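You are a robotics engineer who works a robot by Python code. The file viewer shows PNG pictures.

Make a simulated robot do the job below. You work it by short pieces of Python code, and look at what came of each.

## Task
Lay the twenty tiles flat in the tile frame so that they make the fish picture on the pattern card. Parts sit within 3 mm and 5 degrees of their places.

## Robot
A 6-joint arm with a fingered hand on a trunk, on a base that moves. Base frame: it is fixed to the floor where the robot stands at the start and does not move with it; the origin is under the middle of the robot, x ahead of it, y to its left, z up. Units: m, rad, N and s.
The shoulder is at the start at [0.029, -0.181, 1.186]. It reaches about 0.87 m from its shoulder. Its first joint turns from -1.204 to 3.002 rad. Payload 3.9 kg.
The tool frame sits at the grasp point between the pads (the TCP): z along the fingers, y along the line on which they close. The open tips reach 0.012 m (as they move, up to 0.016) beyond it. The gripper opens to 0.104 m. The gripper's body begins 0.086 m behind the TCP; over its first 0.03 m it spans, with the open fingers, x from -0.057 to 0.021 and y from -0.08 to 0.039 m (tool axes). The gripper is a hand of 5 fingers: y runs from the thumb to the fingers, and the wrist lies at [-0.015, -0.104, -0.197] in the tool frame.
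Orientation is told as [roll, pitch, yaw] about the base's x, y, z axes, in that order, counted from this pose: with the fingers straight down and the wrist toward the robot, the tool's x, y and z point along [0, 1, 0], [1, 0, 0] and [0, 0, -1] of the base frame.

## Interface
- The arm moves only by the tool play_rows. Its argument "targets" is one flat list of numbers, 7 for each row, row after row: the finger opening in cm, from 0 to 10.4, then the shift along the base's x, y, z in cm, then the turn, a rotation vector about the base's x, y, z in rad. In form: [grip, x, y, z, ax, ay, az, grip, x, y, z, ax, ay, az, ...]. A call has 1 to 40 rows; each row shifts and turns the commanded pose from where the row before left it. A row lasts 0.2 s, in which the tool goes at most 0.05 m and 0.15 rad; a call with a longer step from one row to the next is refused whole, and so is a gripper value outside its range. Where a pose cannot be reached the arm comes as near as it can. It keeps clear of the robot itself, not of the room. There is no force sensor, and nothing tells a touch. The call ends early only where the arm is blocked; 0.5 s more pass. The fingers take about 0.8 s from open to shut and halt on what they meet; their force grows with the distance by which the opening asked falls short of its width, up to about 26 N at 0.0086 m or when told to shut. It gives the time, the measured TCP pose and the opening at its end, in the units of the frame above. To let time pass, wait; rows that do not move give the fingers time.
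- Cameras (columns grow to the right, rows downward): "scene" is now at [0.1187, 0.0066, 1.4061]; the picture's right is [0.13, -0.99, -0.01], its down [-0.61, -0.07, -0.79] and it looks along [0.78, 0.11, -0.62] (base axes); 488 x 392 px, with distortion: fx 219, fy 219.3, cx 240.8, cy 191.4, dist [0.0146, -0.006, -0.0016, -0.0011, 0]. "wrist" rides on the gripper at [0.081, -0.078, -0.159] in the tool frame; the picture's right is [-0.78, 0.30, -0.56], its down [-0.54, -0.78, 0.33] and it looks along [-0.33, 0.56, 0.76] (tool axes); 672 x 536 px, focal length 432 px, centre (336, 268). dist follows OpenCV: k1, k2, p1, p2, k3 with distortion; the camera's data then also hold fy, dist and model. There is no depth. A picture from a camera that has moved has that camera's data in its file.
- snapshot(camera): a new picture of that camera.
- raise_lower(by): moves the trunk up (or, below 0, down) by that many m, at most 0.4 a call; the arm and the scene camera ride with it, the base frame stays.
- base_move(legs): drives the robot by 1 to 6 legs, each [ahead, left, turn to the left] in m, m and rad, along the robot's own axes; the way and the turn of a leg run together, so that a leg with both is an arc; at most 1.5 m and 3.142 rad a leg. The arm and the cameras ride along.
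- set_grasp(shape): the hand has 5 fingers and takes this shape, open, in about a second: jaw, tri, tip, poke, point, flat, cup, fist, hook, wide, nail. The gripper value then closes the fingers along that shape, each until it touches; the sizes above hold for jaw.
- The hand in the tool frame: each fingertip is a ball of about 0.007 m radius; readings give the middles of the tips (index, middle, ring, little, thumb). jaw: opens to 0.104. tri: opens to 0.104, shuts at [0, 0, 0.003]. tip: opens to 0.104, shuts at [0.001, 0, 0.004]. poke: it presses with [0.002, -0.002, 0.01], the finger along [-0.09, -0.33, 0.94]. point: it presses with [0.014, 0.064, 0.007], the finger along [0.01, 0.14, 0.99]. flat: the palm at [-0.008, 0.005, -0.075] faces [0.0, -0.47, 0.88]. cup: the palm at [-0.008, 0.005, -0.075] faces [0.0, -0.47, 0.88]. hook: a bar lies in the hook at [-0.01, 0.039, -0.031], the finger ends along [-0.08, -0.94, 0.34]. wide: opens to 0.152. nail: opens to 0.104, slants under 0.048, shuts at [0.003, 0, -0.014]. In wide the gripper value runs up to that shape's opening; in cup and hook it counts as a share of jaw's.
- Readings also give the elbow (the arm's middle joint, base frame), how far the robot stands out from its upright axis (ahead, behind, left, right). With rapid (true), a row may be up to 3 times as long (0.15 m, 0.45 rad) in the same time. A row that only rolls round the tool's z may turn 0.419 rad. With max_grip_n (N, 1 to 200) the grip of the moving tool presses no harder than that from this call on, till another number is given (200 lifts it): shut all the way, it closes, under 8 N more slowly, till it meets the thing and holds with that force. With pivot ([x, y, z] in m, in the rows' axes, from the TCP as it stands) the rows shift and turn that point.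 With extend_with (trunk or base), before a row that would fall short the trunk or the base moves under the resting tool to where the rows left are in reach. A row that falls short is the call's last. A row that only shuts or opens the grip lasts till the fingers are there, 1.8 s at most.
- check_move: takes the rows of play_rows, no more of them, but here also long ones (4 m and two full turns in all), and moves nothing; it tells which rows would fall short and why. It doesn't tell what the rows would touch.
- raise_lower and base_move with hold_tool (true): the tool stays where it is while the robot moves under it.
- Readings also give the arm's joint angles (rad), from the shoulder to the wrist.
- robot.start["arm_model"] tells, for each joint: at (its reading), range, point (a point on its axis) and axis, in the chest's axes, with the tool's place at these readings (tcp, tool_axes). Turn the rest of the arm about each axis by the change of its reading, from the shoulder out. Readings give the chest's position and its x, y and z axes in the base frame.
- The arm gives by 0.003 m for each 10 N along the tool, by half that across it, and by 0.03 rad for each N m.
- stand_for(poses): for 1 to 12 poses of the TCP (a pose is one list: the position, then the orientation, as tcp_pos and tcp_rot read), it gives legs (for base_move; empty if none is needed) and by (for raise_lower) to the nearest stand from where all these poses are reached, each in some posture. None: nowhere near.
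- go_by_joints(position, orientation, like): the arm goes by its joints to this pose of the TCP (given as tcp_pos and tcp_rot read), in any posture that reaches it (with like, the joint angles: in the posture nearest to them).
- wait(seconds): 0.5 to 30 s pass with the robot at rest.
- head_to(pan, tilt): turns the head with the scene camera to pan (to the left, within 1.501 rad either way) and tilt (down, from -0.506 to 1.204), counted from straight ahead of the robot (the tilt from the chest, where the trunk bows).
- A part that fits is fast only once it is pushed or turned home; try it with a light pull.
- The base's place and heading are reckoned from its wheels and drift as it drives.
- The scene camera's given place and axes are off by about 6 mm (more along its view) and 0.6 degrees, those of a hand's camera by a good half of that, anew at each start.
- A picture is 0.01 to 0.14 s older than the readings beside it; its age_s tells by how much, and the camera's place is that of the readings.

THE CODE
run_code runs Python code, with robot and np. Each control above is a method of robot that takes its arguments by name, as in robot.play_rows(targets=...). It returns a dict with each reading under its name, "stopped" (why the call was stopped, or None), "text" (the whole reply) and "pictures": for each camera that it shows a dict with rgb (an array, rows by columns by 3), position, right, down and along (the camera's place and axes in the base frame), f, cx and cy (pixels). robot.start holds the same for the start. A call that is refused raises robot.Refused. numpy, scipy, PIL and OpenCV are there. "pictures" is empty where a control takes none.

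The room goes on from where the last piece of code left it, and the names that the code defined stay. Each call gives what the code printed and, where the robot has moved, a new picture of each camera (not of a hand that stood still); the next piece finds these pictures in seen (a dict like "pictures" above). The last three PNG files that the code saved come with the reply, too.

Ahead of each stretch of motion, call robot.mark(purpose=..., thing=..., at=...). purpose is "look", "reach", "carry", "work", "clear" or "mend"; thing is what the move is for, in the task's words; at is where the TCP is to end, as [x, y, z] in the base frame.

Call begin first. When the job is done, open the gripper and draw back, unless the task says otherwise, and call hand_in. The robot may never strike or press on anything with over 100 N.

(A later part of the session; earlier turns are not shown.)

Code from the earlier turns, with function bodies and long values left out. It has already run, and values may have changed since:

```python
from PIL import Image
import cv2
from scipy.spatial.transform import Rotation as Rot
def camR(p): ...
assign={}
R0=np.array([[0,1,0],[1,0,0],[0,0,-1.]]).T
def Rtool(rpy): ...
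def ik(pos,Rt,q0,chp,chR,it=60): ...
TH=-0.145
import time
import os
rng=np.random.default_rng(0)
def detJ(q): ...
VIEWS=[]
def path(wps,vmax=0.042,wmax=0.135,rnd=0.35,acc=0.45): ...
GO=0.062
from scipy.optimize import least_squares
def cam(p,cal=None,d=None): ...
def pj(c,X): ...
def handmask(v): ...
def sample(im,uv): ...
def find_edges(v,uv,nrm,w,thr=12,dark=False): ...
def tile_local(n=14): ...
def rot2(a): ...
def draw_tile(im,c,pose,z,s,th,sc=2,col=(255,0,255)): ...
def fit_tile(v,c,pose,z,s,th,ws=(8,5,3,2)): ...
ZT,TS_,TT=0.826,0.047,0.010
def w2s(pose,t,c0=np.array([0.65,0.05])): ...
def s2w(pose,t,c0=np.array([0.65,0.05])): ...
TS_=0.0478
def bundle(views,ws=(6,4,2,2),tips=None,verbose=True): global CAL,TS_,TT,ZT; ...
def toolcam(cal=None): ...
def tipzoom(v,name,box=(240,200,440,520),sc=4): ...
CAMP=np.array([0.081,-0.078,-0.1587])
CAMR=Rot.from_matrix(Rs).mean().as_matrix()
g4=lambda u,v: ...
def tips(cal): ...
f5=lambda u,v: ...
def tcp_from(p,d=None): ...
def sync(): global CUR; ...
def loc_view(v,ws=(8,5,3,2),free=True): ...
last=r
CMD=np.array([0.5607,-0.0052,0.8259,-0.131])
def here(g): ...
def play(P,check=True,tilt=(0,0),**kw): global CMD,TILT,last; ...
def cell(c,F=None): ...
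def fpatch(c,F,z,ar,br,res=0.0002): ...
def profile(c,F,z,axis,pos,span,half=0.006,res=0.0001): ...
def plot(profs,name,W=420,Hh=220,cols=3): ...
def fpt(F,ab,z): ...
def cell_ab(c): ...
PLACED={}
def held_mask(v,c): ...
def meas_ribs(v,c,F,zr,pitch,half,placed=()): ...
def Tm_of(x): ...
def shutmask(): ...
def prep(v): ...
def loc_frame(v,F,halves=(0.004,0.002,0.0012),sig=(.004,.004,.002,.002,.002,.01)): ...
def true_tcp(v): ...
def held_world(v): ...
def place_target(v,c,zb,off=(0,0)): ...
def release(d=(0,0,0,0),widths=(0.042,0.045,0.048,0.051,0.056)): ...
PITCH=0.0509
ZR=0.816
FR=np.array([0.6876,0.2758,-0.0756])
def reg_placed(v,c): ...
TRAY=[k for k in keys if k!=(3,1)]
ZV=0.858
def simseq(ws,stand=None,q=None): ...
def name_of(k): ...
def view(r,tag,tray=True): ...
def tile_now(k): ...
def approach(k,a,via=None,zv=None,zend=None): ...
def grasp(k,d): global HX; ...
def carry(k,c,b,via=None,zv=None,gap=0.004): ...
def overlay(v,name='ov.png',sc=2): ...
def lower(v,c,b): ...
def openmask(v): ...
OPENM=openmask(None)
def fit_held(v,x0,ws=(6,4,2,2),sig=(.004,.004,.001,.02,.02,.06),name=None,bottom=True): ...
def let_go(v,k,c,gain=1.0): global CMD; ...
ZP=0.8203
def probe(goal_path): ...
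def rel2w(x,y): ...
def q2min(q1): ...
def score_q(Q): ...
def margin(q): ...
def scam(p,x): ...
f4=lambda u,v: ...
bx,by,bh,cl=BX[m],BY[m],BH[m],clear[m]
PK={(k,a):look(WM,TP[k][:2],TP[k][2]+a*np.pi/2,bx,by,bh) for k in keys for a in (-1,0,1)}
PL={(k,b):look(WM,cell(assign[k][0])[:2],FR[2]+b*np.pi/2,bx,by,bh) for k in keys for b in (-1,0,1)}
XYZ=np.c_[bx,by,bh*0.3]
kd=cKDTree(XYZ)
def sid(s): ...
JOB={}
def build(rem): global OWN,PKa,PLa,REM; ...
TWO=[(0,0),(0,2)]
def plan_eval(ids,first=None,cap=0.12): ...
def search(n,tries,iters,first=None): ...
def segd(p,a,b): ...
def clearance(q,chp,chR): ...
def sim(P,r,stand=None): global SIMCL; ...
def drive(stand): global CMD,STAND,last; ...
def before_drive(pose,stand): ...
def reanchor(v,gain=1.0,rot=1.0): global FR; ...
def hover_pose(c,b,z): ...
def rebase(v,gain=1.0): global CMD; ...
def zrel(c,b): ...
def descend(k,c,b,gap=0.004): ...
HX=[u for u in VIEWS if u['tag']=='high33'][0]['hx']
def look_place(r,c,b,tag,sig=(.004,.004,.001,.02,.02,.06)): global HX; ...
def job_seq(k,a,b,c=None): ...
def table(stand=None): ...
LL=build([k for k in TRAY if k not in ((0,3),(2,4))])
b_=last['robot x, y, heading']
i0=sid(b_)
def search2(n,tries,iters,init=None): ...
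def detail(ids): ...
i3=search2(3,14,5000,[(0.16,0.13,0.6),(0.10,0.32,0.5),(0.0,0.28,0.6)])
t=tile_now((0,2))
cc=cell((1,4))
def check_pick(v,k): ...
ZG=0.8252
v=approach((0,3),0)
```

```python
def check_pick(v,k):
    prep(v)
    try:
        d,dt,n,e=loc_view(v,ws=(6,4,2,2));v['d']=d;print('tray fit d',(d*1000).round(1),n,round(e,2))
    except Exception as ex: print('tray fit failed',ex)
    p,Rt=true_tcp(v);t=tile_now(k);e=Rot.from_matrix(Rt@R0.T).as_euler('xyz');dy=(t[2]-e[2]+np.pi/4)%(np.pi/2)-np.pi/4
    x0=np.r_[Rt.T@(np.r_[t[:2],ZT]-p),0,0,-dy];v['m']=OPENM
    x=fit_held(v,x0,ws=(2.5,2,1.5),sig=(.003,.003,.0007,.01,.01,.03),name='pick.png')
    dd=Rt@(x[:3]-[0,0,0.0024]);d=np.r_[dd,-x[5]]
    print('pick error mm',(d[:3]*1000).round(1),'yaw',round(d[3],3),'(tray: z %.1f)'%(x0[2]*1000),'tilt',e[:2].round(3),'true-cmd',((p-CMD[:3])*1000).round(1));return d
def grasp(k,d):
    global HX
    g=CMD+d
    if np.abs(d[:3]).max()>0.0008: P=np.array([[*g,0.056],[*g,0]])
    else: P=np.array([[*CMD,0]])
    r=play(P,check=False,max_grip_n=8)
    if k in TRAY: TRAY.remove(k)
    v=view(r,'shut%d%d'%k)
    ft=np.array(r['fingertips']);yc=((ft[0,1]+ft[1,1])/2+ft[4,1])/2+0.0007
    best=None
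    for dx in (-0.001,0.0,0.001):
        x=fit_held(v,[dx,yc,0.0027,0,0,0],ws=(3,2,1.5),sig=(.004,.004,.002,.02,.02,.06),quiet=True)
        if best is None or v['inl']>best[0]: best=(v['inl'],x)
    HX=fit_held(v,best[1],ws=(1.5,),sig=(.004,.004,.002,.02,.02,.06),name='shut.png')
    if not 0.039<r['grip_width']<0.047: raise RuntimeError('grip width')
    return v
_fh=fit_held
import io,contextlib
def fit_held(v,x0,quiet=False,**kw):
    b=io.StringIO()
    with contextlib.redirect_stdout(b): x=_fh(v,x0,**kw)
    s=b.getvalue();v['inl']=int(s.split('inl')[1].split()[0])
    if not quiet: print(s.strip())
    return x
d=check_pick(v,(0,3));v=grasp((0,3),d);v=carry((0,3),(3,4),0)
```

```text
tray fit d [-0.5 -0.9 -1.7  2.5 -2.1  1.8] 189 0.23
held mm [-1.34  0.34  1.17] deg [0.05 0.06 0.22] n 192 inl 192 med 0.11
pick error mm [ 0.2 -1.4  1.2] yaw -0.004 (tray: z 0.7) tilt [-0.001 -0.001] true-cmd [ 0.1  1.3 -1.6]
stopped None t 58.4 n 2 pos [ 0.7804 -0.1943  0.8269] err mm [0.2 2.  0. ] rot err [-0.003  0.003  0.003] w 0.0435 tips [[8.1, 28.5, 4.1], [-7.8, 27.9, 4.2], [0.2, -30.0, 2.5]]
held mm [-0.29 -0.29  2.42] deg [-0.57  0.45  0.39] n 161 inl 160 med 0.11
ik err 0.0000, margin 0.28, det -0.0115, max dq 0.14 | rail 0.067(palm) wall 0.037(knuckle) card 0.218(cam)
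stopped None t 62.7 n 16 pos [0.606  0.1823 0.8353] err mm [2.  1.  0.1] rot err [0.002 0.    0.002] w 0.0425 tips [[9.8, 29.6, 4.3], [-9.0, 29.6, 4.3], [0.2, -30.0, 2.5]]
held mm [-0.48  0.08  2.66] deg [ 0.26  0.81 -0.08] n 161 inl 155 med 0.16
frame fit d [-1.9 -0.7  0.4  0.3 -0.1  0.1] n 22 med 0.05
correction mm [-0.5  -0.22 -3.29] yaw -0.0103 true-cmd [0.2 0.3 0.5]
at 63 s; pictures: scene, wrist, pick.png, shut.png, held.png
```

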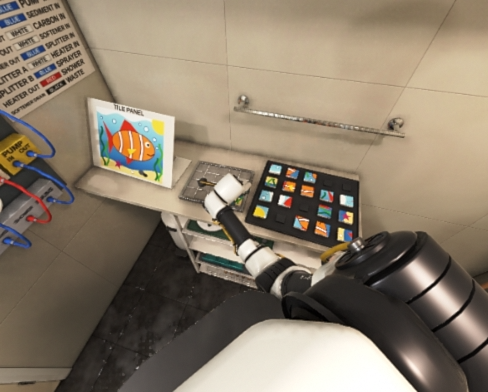

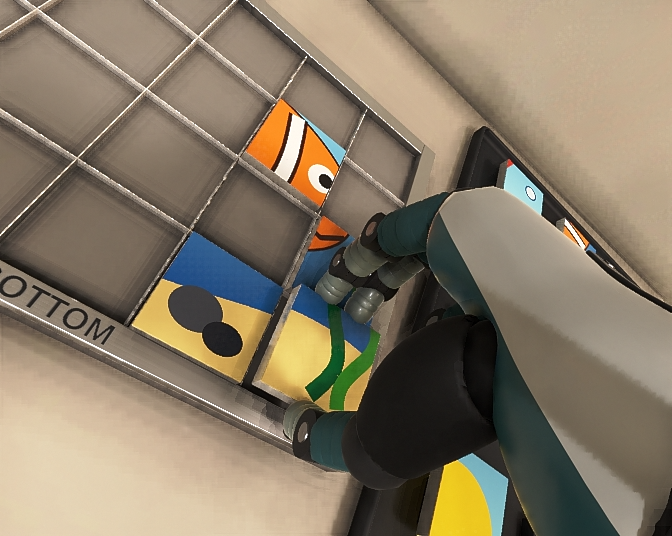

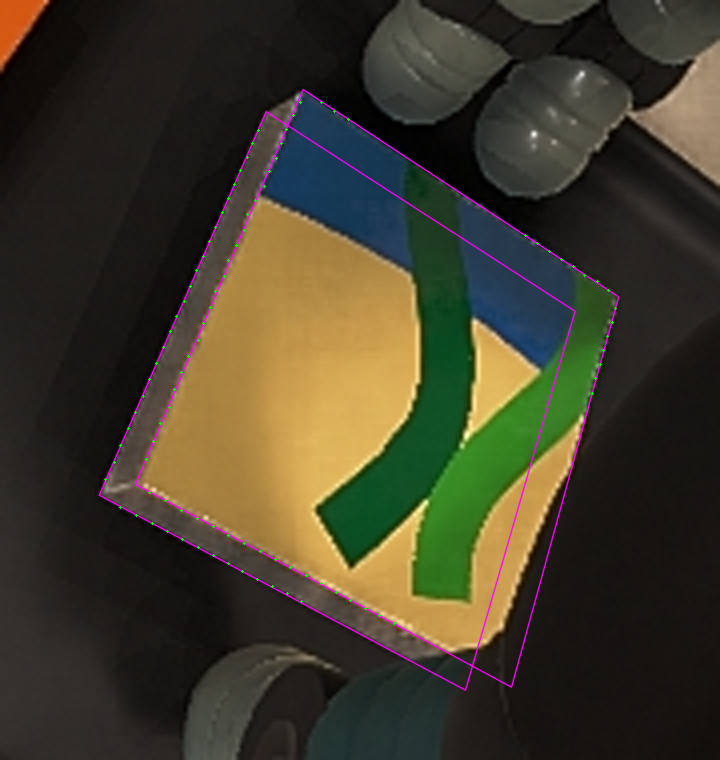

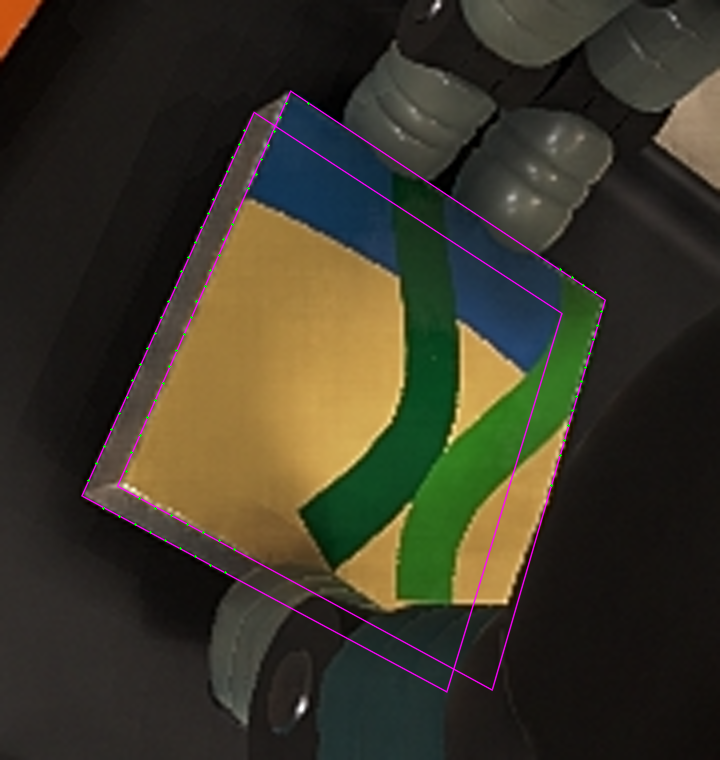

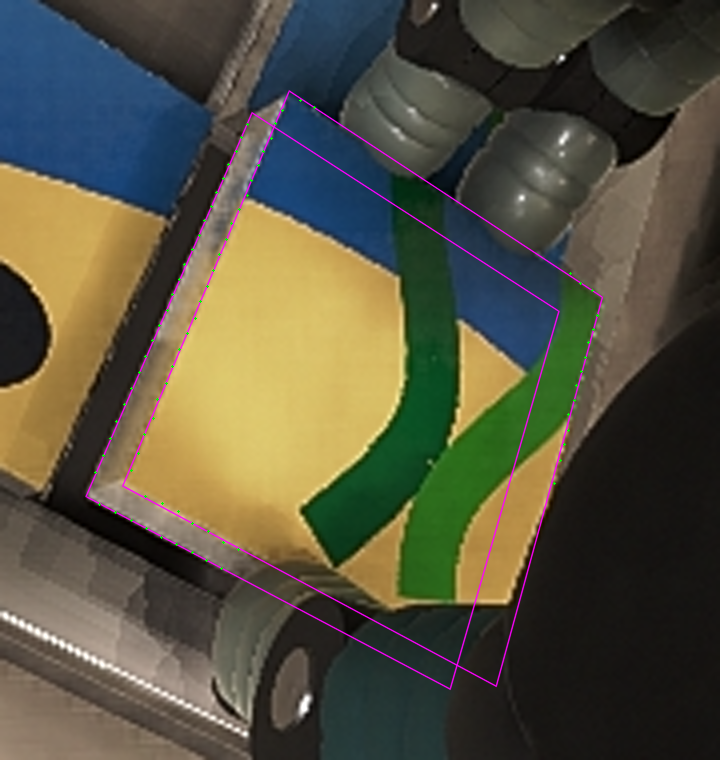

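```python
def finish(v,k,c,b,tol=0.0007):
    v=lower(v,c,b)
    for _ in range(2):
        e=v['g']-CMD
        if np.abs(e[:2]).max()<=tol and abs(e[3])<0.015 and e[2]>-0.001: break
        v=lower(v,c,b)
    e=v['g']-CMD
    if np.abs(e[:2]).max()>tol+0.0003: raise RuntimeError('not centred')
    import shutil;shutil.copy('held.png','before.png')
    return let_go(v,k,c)
v2=finish(v,(0,3),(3,4),0)
```

```text
stopped None t 64.0 n 3 pos [0.6034 0.1818 0.8336] err mm [-0.1  0.7  1.7] rot err [ 0.003 -0.003  0.004] w 0.0425 tips [[9.8, 29.6, 4.3], [-9.0, 29.6, 4.3], [0.2, -30.0, 2.5]]
held mm [-0.48  0.05  2.68] deg [ 0.28  0.72 -0.01] n 161 inl 157 med 0.17
frame fit d [ 0.4 -0.6 -0.6  0.5  0.8 -0.4] n 22 med 0.04
correction mm [ 0.03  0.16 -0.44] yaw 0.0 true-cmd [0.2 0.2 1. ]
stopped None t 65.7 n 5 pos [0.6031 0.1829 0.8333] err mm [-0.4  1.7  1.4] rot err [ 0.002 -0.002  0.002] w 0.0577 tips [[8.2, 37.6, 3.7], [-9.2, 35.9, 3.8], [0.4, -35.8, 3.0]]
frame fit d [-0.1 -1.4 -0.7  1.3  0.2  1.9] n 22 med 0.05
held mm [-1.82  1.5  11.89] deg [ 0.45  0.3  -0.46] n 166 inl 163 med 0.11
placed (3, 4) off mm [ 0.91 -1.03] yaw deg 0.5 top z 0.8206 tilt deg [ 0.32 -0.5 ]
at 66 s; pictures: scene, wrist, before.png, held.png
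```

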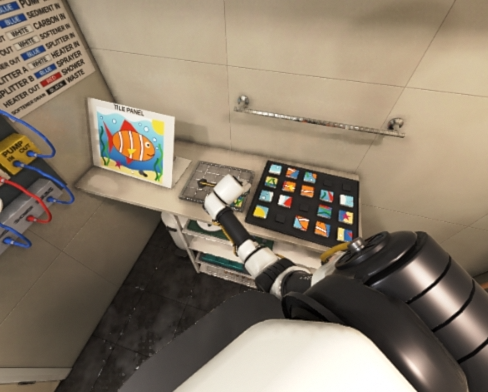

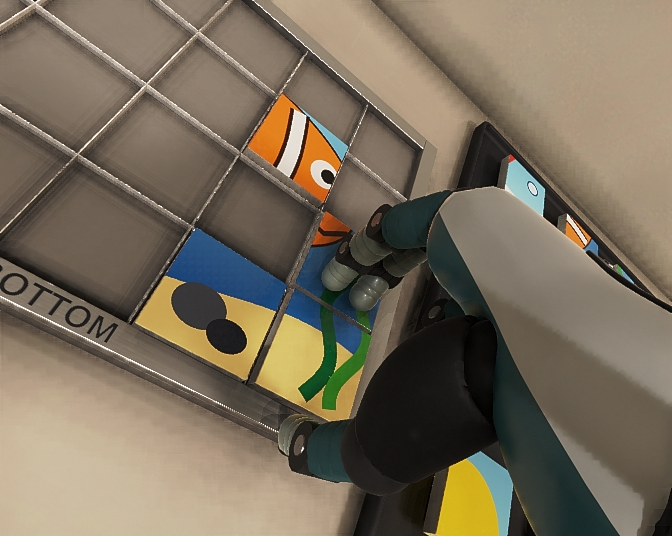

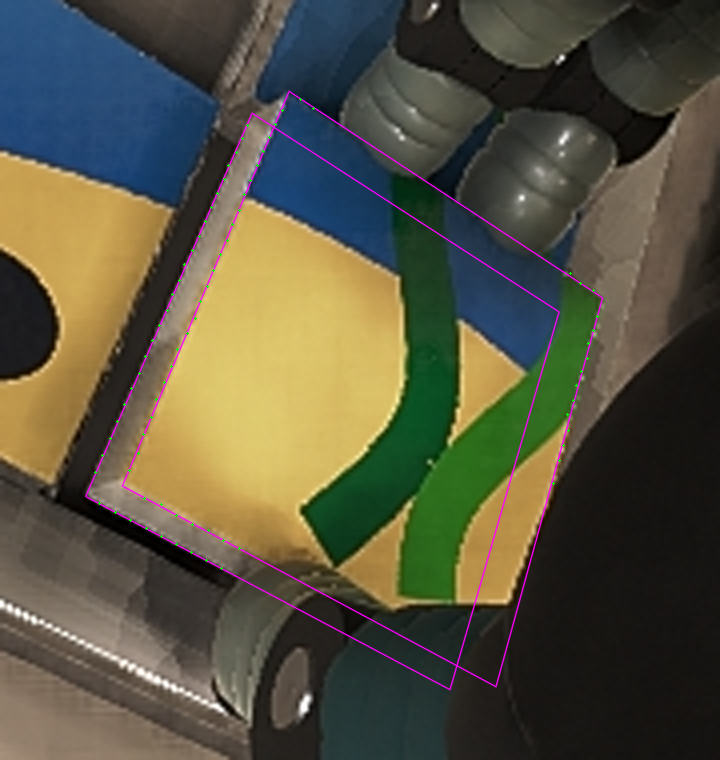

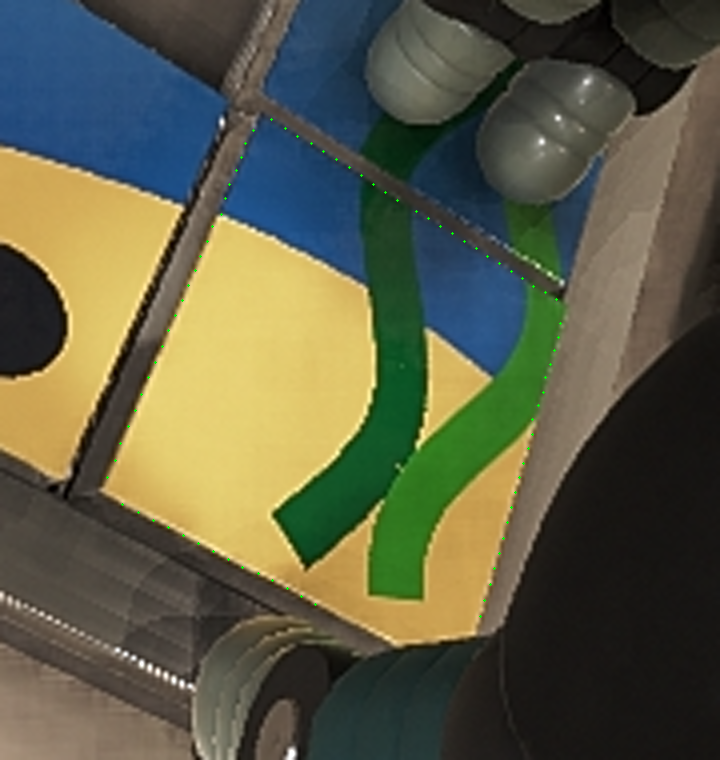

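```python
def quality(P,r):
    chp=np.array(r['chest position']);chR=np.array(r['chest axes']).T;q=np.array(r['joint angles']);sc=[];cl_=1
    for w in P:
        q2,e=ik(w[:3],Rtool([0,0,w[3]]),q,chp,chR,it=15)
        if e>1e-3: return -1
        sc.append(min(margin(q2),(-detJ(q2)-0.003)*25,(0.5-np.abs(q2-q).max())));q=q2
        cl_=min(cl_,min(c[0] for c in clearance(q,chp,chR).values()))
    return min(min(sc),(cl_-0.005)*8)
def auto_path(head,A,B,tail,g):
    best=None
    for s0,s1,bx_ in [(0,1,0),(0.3,1,0),(0,0.7,0),(0.55,1,0),(0,0.45,0),(0,1,-0.04),(0,1,0.04),(0.3,1,0.04),(0,0.7,0.04),(0.3,1,-0.04),(0,0.7,-0.04),(0.55,1,0.04),(0,0.45,0.04),(0.55,1,-0.04),(0,0.45,-0.04),(0.75,1,0),(0,0.25,0)]:
        mid=[]
        for s in sorted({s0,s1,*( (0.25,0.5,0.75) if bx_ else ())}-{0,1}):
            p=A[:3]+(B[:3]-A[:3])*s+[bx_*4*s*(1-s),0,0];mid.append([*p,A[3]+(B[3]-A[3])*np.clip((s-s0)/(s1-s0),0,1),g,1])
        P=path(head+mid+[[*B,g,1]]+tail)
        if len(P)>40: continue
        qv=quality(P,last);val=min(qv,0.11)-0.002*len(P)
        if best is None or val>best[0]+1e-4: best=(val,qv,P,(s0,s1,bx_))
        if qv>0.11: break
    print('path',best[3],'quality %.2f'%best[1],sim(best[2],last))
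    if best[1]<0.0: raise RuntimeError('no good path')
    return best[2]
def approach(k,a,zv=None,zend=None,pre=None):
    zv=ZV if zv is None else zv;t=tile_now(k);y=t[2]+a*np.pi/2;g0=max(last['grip_width'],0.056);ze=ZG+0.0005 if zend is None else zend
    head=[here(g0)];A=CMD.copy()
    if CMD[2]<zv-0.005: A[2]=zv;head+=[[*A,g0,0.4]]
    if pre is not None: A=np.array(pre);head+=[[*A,g0,1]]
    P=auto_path(head,A,np.array([t[0],t[1],zv,y]),[[t[0],t[1],ze,y,GO,0.3]],GO)
    robot.mark(purpose='reach',thing=name_of(k),at=[float(t[0]),float(t[1]),ZG])
    r=play(P);v=view(r,'down%d%d'%k);return v
def lift_head(zv,pre=None):
    head=[here(0)];A=CMD.copy()
    if CMD[2]<zv-0.005: A[2]=zv;head+=[[*A,0,0.3]]
    if pre is not None: A=np.array(pre);head+=[[*A,0,1]]
    return head,A
def carry(k,c,b,zv=None,gap=0.004,pre=None,z0=None):
    zv=ZV if zv is None else zv;hp=hover_pose(c,b,ZP+gap+TT+HX[2]);head,A=lift_head(zv if z0 is None else z0,pre)
    P=auto_path(head,A,np.r_[hp[:2],zv,hp[3]],[[*hp,0,0.25]],0)
    robot.mark(purpose='carry',thing=name_of(k),at=[float(hp[0]),float(hp[1]),float(zrel(c,b)+TT+HX[2])])
    r=play(P);return look_place(r,c,b,'over')
def montage(names,out='m.png'):
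    ims=[np.array(Image.open(n).convert('RGB')) for n in names];im=np.hstack(ims)
    for n in names: os.remove(n)
    Image.fromarray(cv2.resize(im,None,fx=0.7,fy=0.7,interpolation=cv2.INTER_AREA)).save(out)
def fetch(k,a,b,**kw):
    v=approach(k,a);d=check_pick(v,k)
    if np.abs(d[:3]).max()>0.005: raise RuntimeError('pick far off')
    grasp(k,d);v=carry(k,assign[k][0],b,**kw);montage(['pick.png','shut.png','held.png']);return v
v=fetch((3,4),-1,0)
```

```text
path (0, 1, 0) quality 0.14 ik err 0.0000, margin 0.14, det -0.0095, max dq 0.22 | rail 0.158(cam) wall 0.229(cam) card 0.218(cam)
stopped None t 70.5 n 18 pos [ 0.5274 -0.2357  0.8253] err mm [ 1.   1.7 -0.4] rot err [-0.002  0.003 -0.   ] w 0.0609 tips [[8.2, 37.6, 3.7], [-8.1, 37.2, 4.5], [-0.2, -38.5, 2.1]]
tray fit d [-1.2  0.4 -1.6  2.8  0.2  2.9] 179 0.24
held mm [0.12 2.54 0.42] deg [0.27 0.4  0.23] n 207 inl 205 med 0.16
pick error mm [-0.2 -2.5  2. ] yaw -0.004 (tray: z 0.2) tilt [-0.002  0.005] true-cmd [-0.   2.3 -2.2]
stopped None t 71.8 n 2 pos [ 0.5281 -0.2389  0.8268] err mm [ 2.   1.1 -0.8] rot err [-0.001  0.005  0.007] w 0.0444 tips [[7.6, 29.3, 3.7], [-8.5, 28.7, 3.7], [0.6, -29.2, 3.2]]
held mm [-0.91  0.04  3.08] deg [-0.01  0.18  0.53] n 155 inl 152 med 0.14
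path (0, 0.7, 0) quality 0.15 ik err 0.0000, margin 0.15, det -0.0094, max dq 0.20 | rail 0.158(cam) wall 0.229(cam) card 0.148(palm)
stopped None t 77.4 n 22 pos [0.6124 0.2835 0.8359] err mm [1.  0.1 0. ] rot err [ 0.     0.004 -0.003] w 0.0423 tips [[8.9, 28.3, 5.2], [-8.1, 27.9, 4.5], [0.6, -29.2, 3.2]]
held mm [-1.08 -0.78  3.03] deg [-0.26  0.78  0.21] n 156 inl 155 med 0.18
frame fit d [-1.2  0.1 -0.4  0.4 -0.2  2.4] n 27 med 0.04
correction mm [ 0.76 -0.38 -5.1 ] yaw -0.0053 true-cmd [ 0.1  0.4 -0.4]
at 77 s; pictures: scene, wrist, m.png
```

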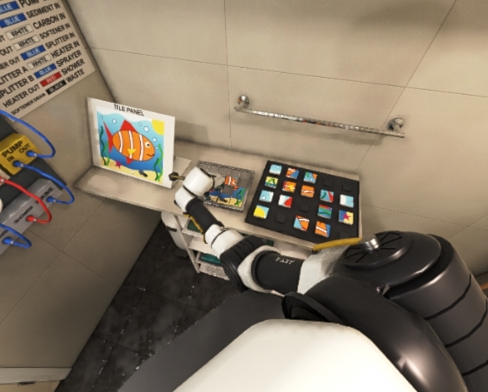

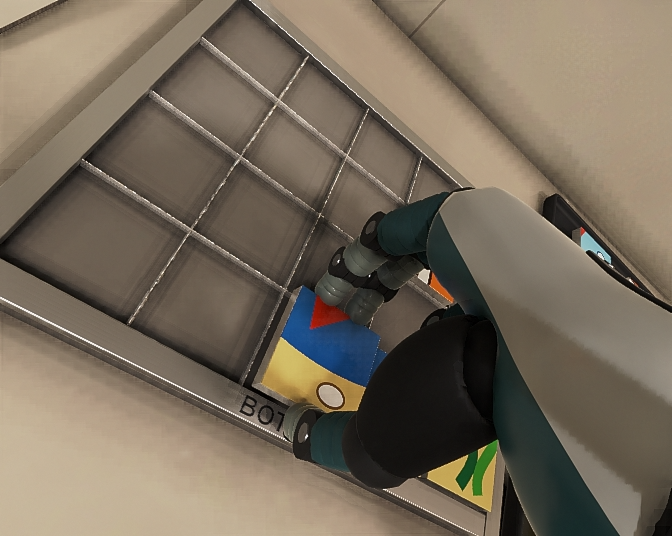

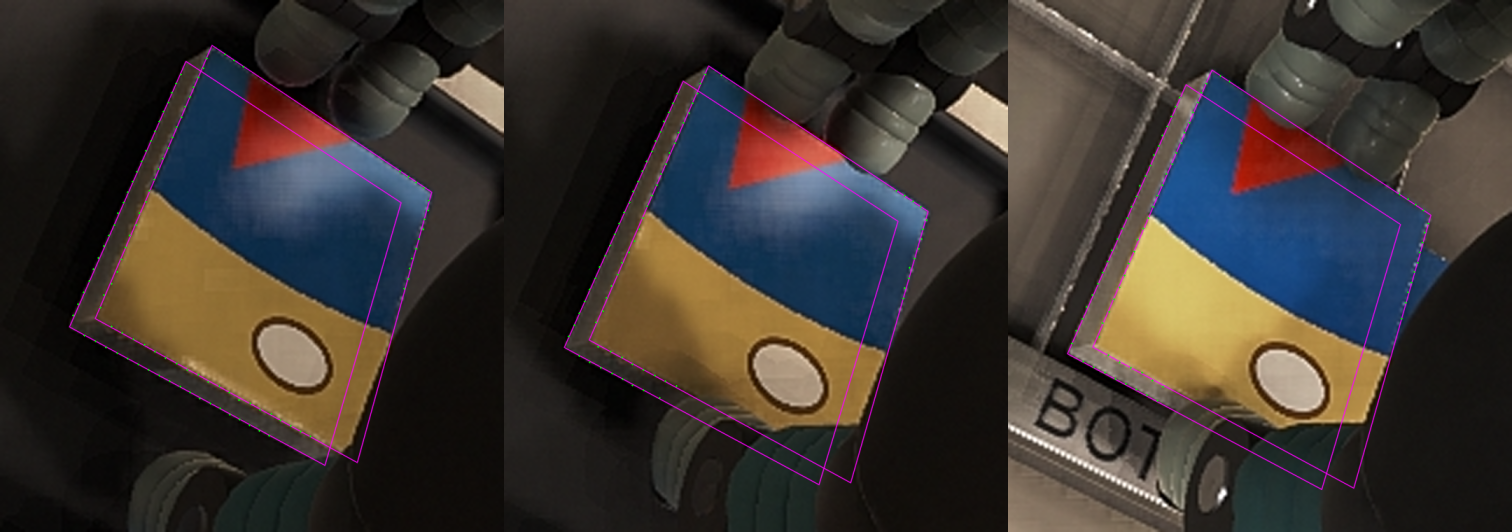

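```python
def seated(v2):
    top,R=held_world(v2);ok=abs(top[2]-ZP)<0.0014 and np.degrees(np.hypot(*R[:2,2]))<1.6
    print('SEATED' if ok else 'CHECK SEATING');return ok
v2=finish(v,(3,4),(3,2),0);montage(['before.png','held.png']);seated(v2)
```

```text
stopped None t 78.2 n 3 pos [0.6131 0.284  0.8303] err mm [ 1.   0.9 -0.5] rot err [0.    0.004 0.005] w 0.0423 tips [[8.9, 28.3, 5.2], [-8.1, 27.9, 4.5], [0.6, -29.2, 3.2]]
held mm [-1.19 -0.75  3.04] deg [-0.32  1.04 -0.16] n 155 inl 155 med 0.17
frame fit d [-1.5 -1.   0.8  0.1  0.1  0.2] n 28 med 0.04
correction mm [ 0.5   0.58 -0.75] yaw -0.0117 true-cmd [-0.5 -0.1  0.3]
stopped None t 79.9 n 5 pos [0.6118 0.2862 0.83  ] err mm [-0.8  2.5 -0.7] rot err [0.002 0.003 0.004] w 0.055 tips [[8.7, 34.4, 3.6], [-9.4, 34.8, 4.3], [0.1, -34.8, 2.7]]
frame fit d [ 0.6 -2.1  0.4 -0.3 -0.2 -0.9] n 28 med 0.04
held mm [-1.92 -0.88  9.94] deg [-0.02 -0.08  0.02] n 157 inl 156 med 0.12
placed (3, 2) off mm [ 0.01 -0.37] yaw deg -0.3 top z 0.8205 tilt deg [ 0.11 -0.04]
SEATED
at 80 s; pictures: scene, wrist, m.png
```

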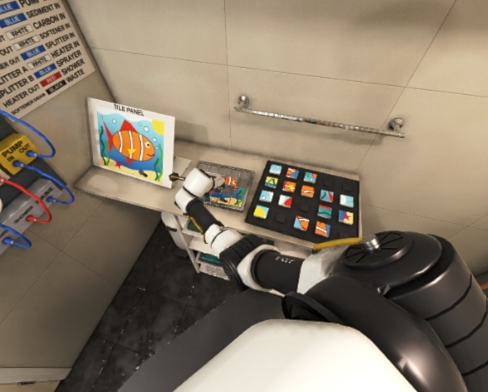

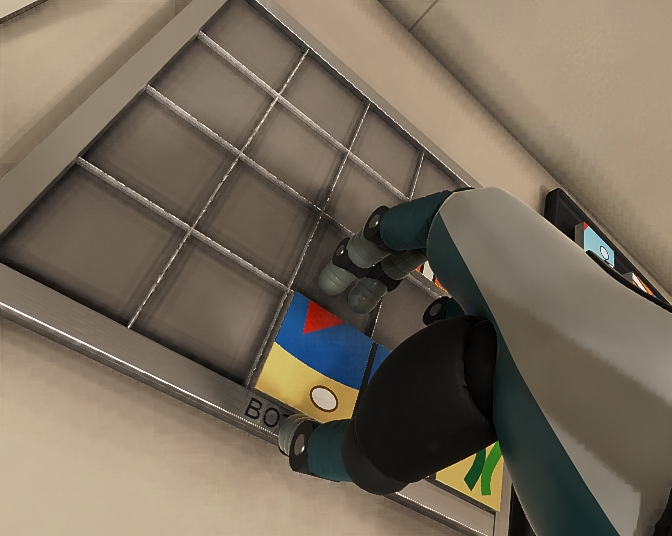

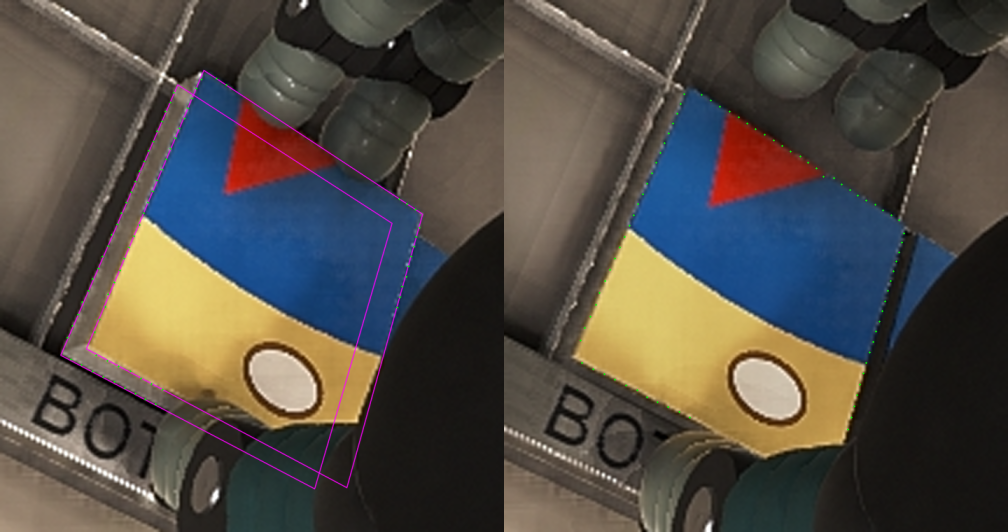

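```python
PVAR={}
TLp,TNp=tile_local(12)
def placed_pts(F,ps,L): return fpt(F,ps[:2]+(L*TS_/2)@rot2(ps[2]).T,ZP)
def meas_placed(v,c,F,w,cells_):
    prep(v);m=held_mask(v,c);m=cv2.dilate(m,np.ones((5,5),np.uint8));out=[]
    for j,cc in enumerate(cells_):
        ps=PLACED[cc];X=placed_pts(F,ps,TLp)
        if ((X-c['position'])@c['R'][2]).min()<0.05: continue
        N3=np.c_[TNp@rot2(ps[2]+F[2]).T,np.zeros(len(TNp))];uv=pj(c,X);tg=pj(c,X+0.001*np.c_[-N3[:,1],N3[:,0],N3[:,2]])-uv
        n=np.c_[tg[:,1],-tg[:,0]];n/=np.linalg.norm(n,axis=1)[:,None];n*=np.sign(((pj(c,X+0.001*N3)-uv)*n).sum(1))[:,None]
        e,ok=find_edges(v,uv,n,w,thr=10);ok&=sample(m,uv[:,None])[:,0]==0
        if ok.sum()>=4: out.append(np.c_[TLp,e,n,np.full(len(e),j)][ok])
    return np.vstack(out) if out else np.zeros((0,7))
def coarse(v,F,d,rng_):
    prep(v);c=cam(v['p'],d=d);m=held_mask(v,c);X=[];N=[]
    for cc,ps in PLACED.items():
        X.append(placed_pts(F,ps,TLp));N.append(np.c_[TNp@rot2(ps[2]+F[2]).T,np.zeros(len(TNp))])
    X=np.vstack(X);N=np.vstack(N);uv=pj(c,X);ok=((X-c['position'])@c['R'][2]>0.05)&(uv[:,0]>15)&(uv[:,0]<655)&(uv[:,1]>15)&(uv[:,1]<520)
    X,N=X[ok],N[ok];ok=sample(cv2.dilate(m,np.ones((15,15),np.uint8)),pj(c,X)[:,None])[:,0]==0;X,N=X[ok],N[ok]
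    f=v['f'];sat=f.max(2)-f.min(2)+0.5*f.max(2);g=np.arange(-rng_,rng_+1e-6,0.0004);G=np.array([[a,b,0] for a in g for b in g])
    I=sample(sat,pj(c,X[None]+G[:,None]-0.0007*N[None]))-sample(sat,pj(c,X[None]+G[:,None]+0.0007*N[None]))
    sc=np.clip(I,-60,60).mean(1);return -G[sc.argmax()],sc.max(),len(X)
def loc_frame(v,F,halves=(0.004,0.002,0.0012),sig=(.004,.004,.0015,.002,.002,.01),skip=None,update=True,verbose=True):
    d=np.zeros(6);cells_=[c for c in PLACED if c!=skip];sig=np.array(sig)
    o=meas_ribs(v,cam(v['p']),F,ZR,PITCH,halves[0],PLACED)
    if min((o[:,6]==0).sum(),(o[:,6]==1).sum())<7:
        sh,sc,n=coarse(v,F,d,halves[0]*1.25);d[:3]=sh;steps=[(0.002,2.5),(0.0012,2),(0.0012,1.5)]
        if verbose: print('coarse',sh*1000,round(sc,1),n)
    else: steps=[(h,0) for h in halves[:-1]]+[(0.0012,2),(0.0012,1.5)]
    T0_=np.array([PLACED[c] for c in cells_]).reshape(-1,3);T=T0_.copy();ts=np.array([PVAR.get(c,0.0003) for c in cells_])[:,None]*np.array([1,1,20.])
    for half,w in steps:
        c=cam(v['p'],d=d);o=meas_ribs(v,c,F,ZR,PITCH,half,PLACED);X=fpt(F,o[:,:2]*PITCH,ZR)
        t=meas_placed(v,c,F,w,cells_) if w else np.zeros((0,7));J=t[:,6].astype(int)
        def fr(x):
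            c=cam(v['p'],d=x[:6]);T=x[6:].reshape(-1,3);e1=((pj(c,X)-o[:,2:4])*o[:,4:6]).sum(1)
            if not len(t): return e1,np.zeros(0)
            a=T[J,2];L=t[:,:2]*TS_/2;ab=T[J,:2]+np.c_[np.cos(a)*L[:,0]-np.sin(a)*L[:,1],np.sin(a)*L[:,0]+np.cos(a)*L[:,1]]
            return e1,((pj(c,fpt(F,ab,ZP))-t[:,2:4])*t[:,4:6]).sum(1)
        rb=lambda e,sc:np.sign(e)*np.sqrt(np.log1p((e/sc)**2))*sc
        def g(x):
            e1,e2=fr(x);return np.r_[rb(e1,max(0.3,half*300))/0.25,rb(e2,0.5)/0.8,x[:6]/sig,((x[6:].reshape(-1,3)-T0_)/ts).ravel()]
        rr=least_squares(g,np.r_[d,T.ravel()],x_scale=1e-3,max_nfev=15);d=rr.x[:6];T=rr.x[6:].reshape(-1,3)
    e1,e2=fr(rr.x);cov=np.linalg.inv(rr.jac.T@rr.jac);v['d']=d;v['ribs']=o;v['tpts']=t
    Rt=camR(v['p']).T@CAMR;arm=Rt@(np.array([0,0,0.012])-CAMP);A=np.c_[np.eye(3),-np.array([[0,-arm[2],arm[1]],[arm[2],0,-arm[0]],[-arm[1],arm[0],0]])]
    sd=np.sqrt(np.diag(A@cov[:6,:6]@A.T));v['sd']=sd
    if update and len(o)>=10:
        for j,cc in enumerate(cells_):
            if (J==j).sum()>=24: PLACED[cc]=T0_[j]+0.5*(T[j]-T0_[j])
    if verbose: print('frame fit d',(d*1000).round(1),'ribs',len(e1),np.median(abs(e1)).round(2) if len(e1) else '-','tile pts',len(e2),np.median(abs(e2)).round(2) if len(e2) else '-','sd mm',(sd*1000).round(2))
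    return d
def reg_placed(v,c):
    top,R=held_world(v);cp=cam(v['p'],d=v['d'])['position'];tz=cp+(top-cp)*(ZP-cp[2])/(top[2]-cp[2])
    ab=rot2(-FR[2])@(tz[:2]-FR[:2]);yaw=(np.arctan2(R[1,0],R[0,0])-FR[2]+np.pi/4)%(np.pi/2)-np.pi/4
    PLACED[c]=np.r_[ab,yaw];print('placed',c,'off mm',((ab-cell_ab(c)*PITCH)*1000).round(2),'yaw deg',np.degrees(yaw).round(2),'top z',top[2].round(4),'tilt deg',np.degrees(R[:2,2]).round(2))
def overlay(v,name='ov.png',sc=2):
    c=cam(v['p'],d=v['d']);im=cv2.resize(v['p']['rgb'],None,fx=sc,fy=sc,interpolation=cv2.INTER_CUBIC)
    for o in v.get('ribs',[]): cv2.circle(im,tuple(int(a) for a in (o[2:4]+.5)*sc),3,(0,255,0),-1)
    for o in v.get('tpts',[]): cv2.circle(im,tuple(int(a) for a in (o[2:4]+.5)*sc),2,(255,0,255),-1)
    for i in range(5):
        for j in range(6):
            X=fpt(FR,np.array([2-i,2.5-j])*PITCH,ZR)
            if (X-c['position'])@c['R'][2]>0.03: cv2.drawMarker(im,tuple(int(a) for a in (pj(c,X)+.5)*sc),(255,0,0),cv2.MARKER_CROSS,10,1)
    Image.fromarray(im).save(name)
ZP=0.8204
print({c:((p[:2]-cell_ab(c)*PITCH)*1000).round(2) for c,p in PLACED.items()})
sv=dict(PLACED);PLACED.pop((3,2))
u=[u for u in VIEWS if u['tag']=='rel34'][0];print(u['d']*1000);hd=u.pop('held');t0=time.time();loc_frame(u,FR);print(time.time()-t0,coarse(u,FR,np.zeros(6),0.005));u['held']=hd;overlay(u)
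PLACED[3,2]=sv[3,2]
print({c:((p[:2]-cell_ab(c)*PITCH)*1000).round(2) for c,p in PLACED.items()})
```

```text
{(2, 4): array([-0.46,  0.44]), (1, 3): array([ 0.57, -0.06]), (3, 3): array([-0.02, -0.24]), (3, 4): array([ 0.91, -1.03]), (3, 2): array([ 0.01, -0.37])}
[-0.0804 -1.3965 -0.6588  1.3124  0.1676  1.8683]
frame fit d [-0.2 -1.4 -0.9  1.7 -0.7  1.5] ribs 22 0.03 tile pts 149 0.17 sd mm [0.12 0.07 0.19]
0.18502211570739746 (array([-0.0006, -0.0006, -0.    ]), np.float32(52.183132), 137)
{(2, 4): array([-0.46,  0.44]), (1, 3): array([0.55, 0.18]), (3, 3): array([-0.06, -0.13]), (3, 4): array([ 0.95, -1.03]), (3, 2): array([ 0.01, -0.37])}
at 80 s; pictures: ov.png
```

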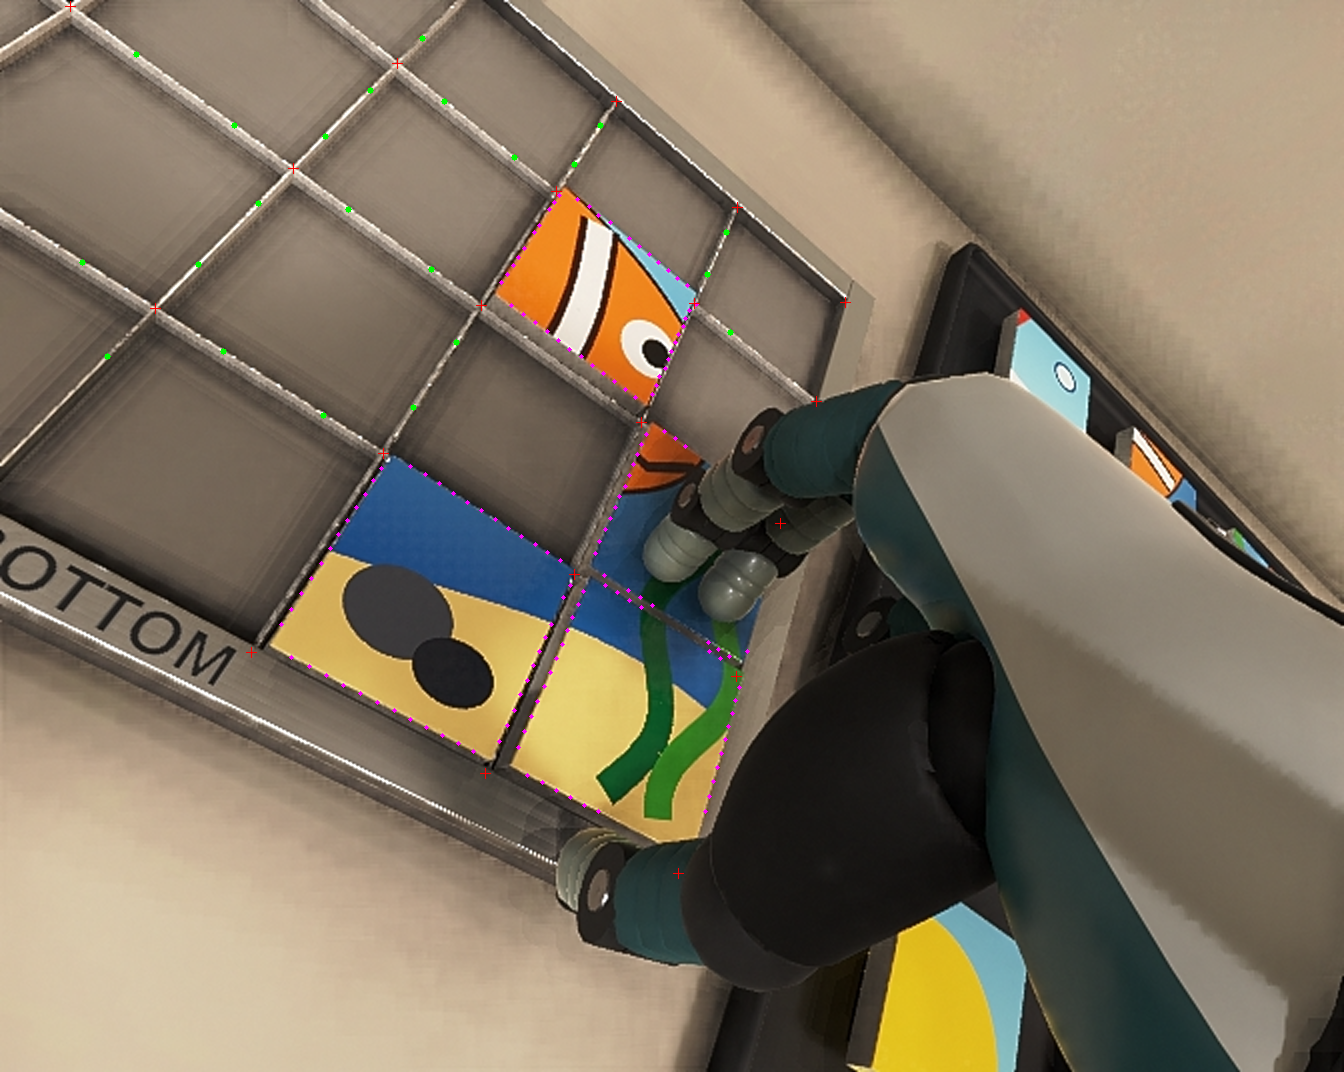

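```python
v=fetch((2,4),1,0);overlay(v)
```

```text
path (0, 0.7, 0) quality 0.13 ik err 0.0000, margin 0.16, det -0.0083, max dq 0.36 | rail 0.113(wrist2) wall 0.192(wrist2) card 0.148(palm)
stopped None t 85.2 n 21 pos [ 0.6085 -0.2479  0.8266] err mm [1.3 1.3 0.9] rot err [-0.    -0.002  0.003] w 0.0609 tips [[8.7, 36.9, 3.9], [-8.8, 36.8, 3.5], [0.1, -38.4, 3.5]]
tray fit d [-0.2  0.3 -2.   1.8 -1.8  1.6] 688 0.16
held mm [ 1.   -2.1   1.76] deg [ 0.22 -0.24  0.46] n 210 inl 198 med 0.11
pick error mm [-1.3 -2.   0.6] yaw -0.008 (tray: z 1.5) tilt [-0.002 -0.004] true-cmd [ 1.3  2.  -0.8]
stopped None t 86.5 n 2 pos [ 0.6076 -0.2504  0.8264] err mm [1.7 0.7 0.1] rot err [-0.001 -0.003  0.004] w 0.0439 tips [[7.5, 28.8, 5.0], [-8.4, 29.6, 3.7], [-0.2, -29.4, 2.8]]
held mm [-0.47 -0.5   2.69] deg [ 0.59 -0.33  0.15] n 156 inl 149 med 0.15
path (0.3, 1, 0) quality 0.12 ik err 0.0000, margin 0.16, det -0.0078, max dq 0.34 | rail 0.114(wrist2) wall 0.193(wrist2) card 0.102(palm)
stopped None t 91.9 n 22 pos [0.6176 0.3346 0.8358] err mm [1.8 0.8 0.3] rot err [-0.003  0.    -0.   ] w 0.0433 tips [[9.1, 28.1, 4.3], [-9.0, 27.8, 3.6], [-0.2, -29.4, 2.8]]
held mm [-0.45 -0.47  2.97] deg [ 1.47  0.29 -0.12] n 162 inl 158 med 0.15
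coarse [-1.   0.2 -0. ] 60.0 19
frame fit d [-1.5 -0.7  0.1  0.8 -1.5 -1.7] ribs 13 0.04 tile pts 29 0.12 sd mm [0.18 0.17 0.25]
correction mm [-0.3  -0.13 -5.7 ] yaw -0.0031 true-cmd [0.4 0.1 0.5]
at 92 s; pictures: scene, wrist, m.png, ov.png
```

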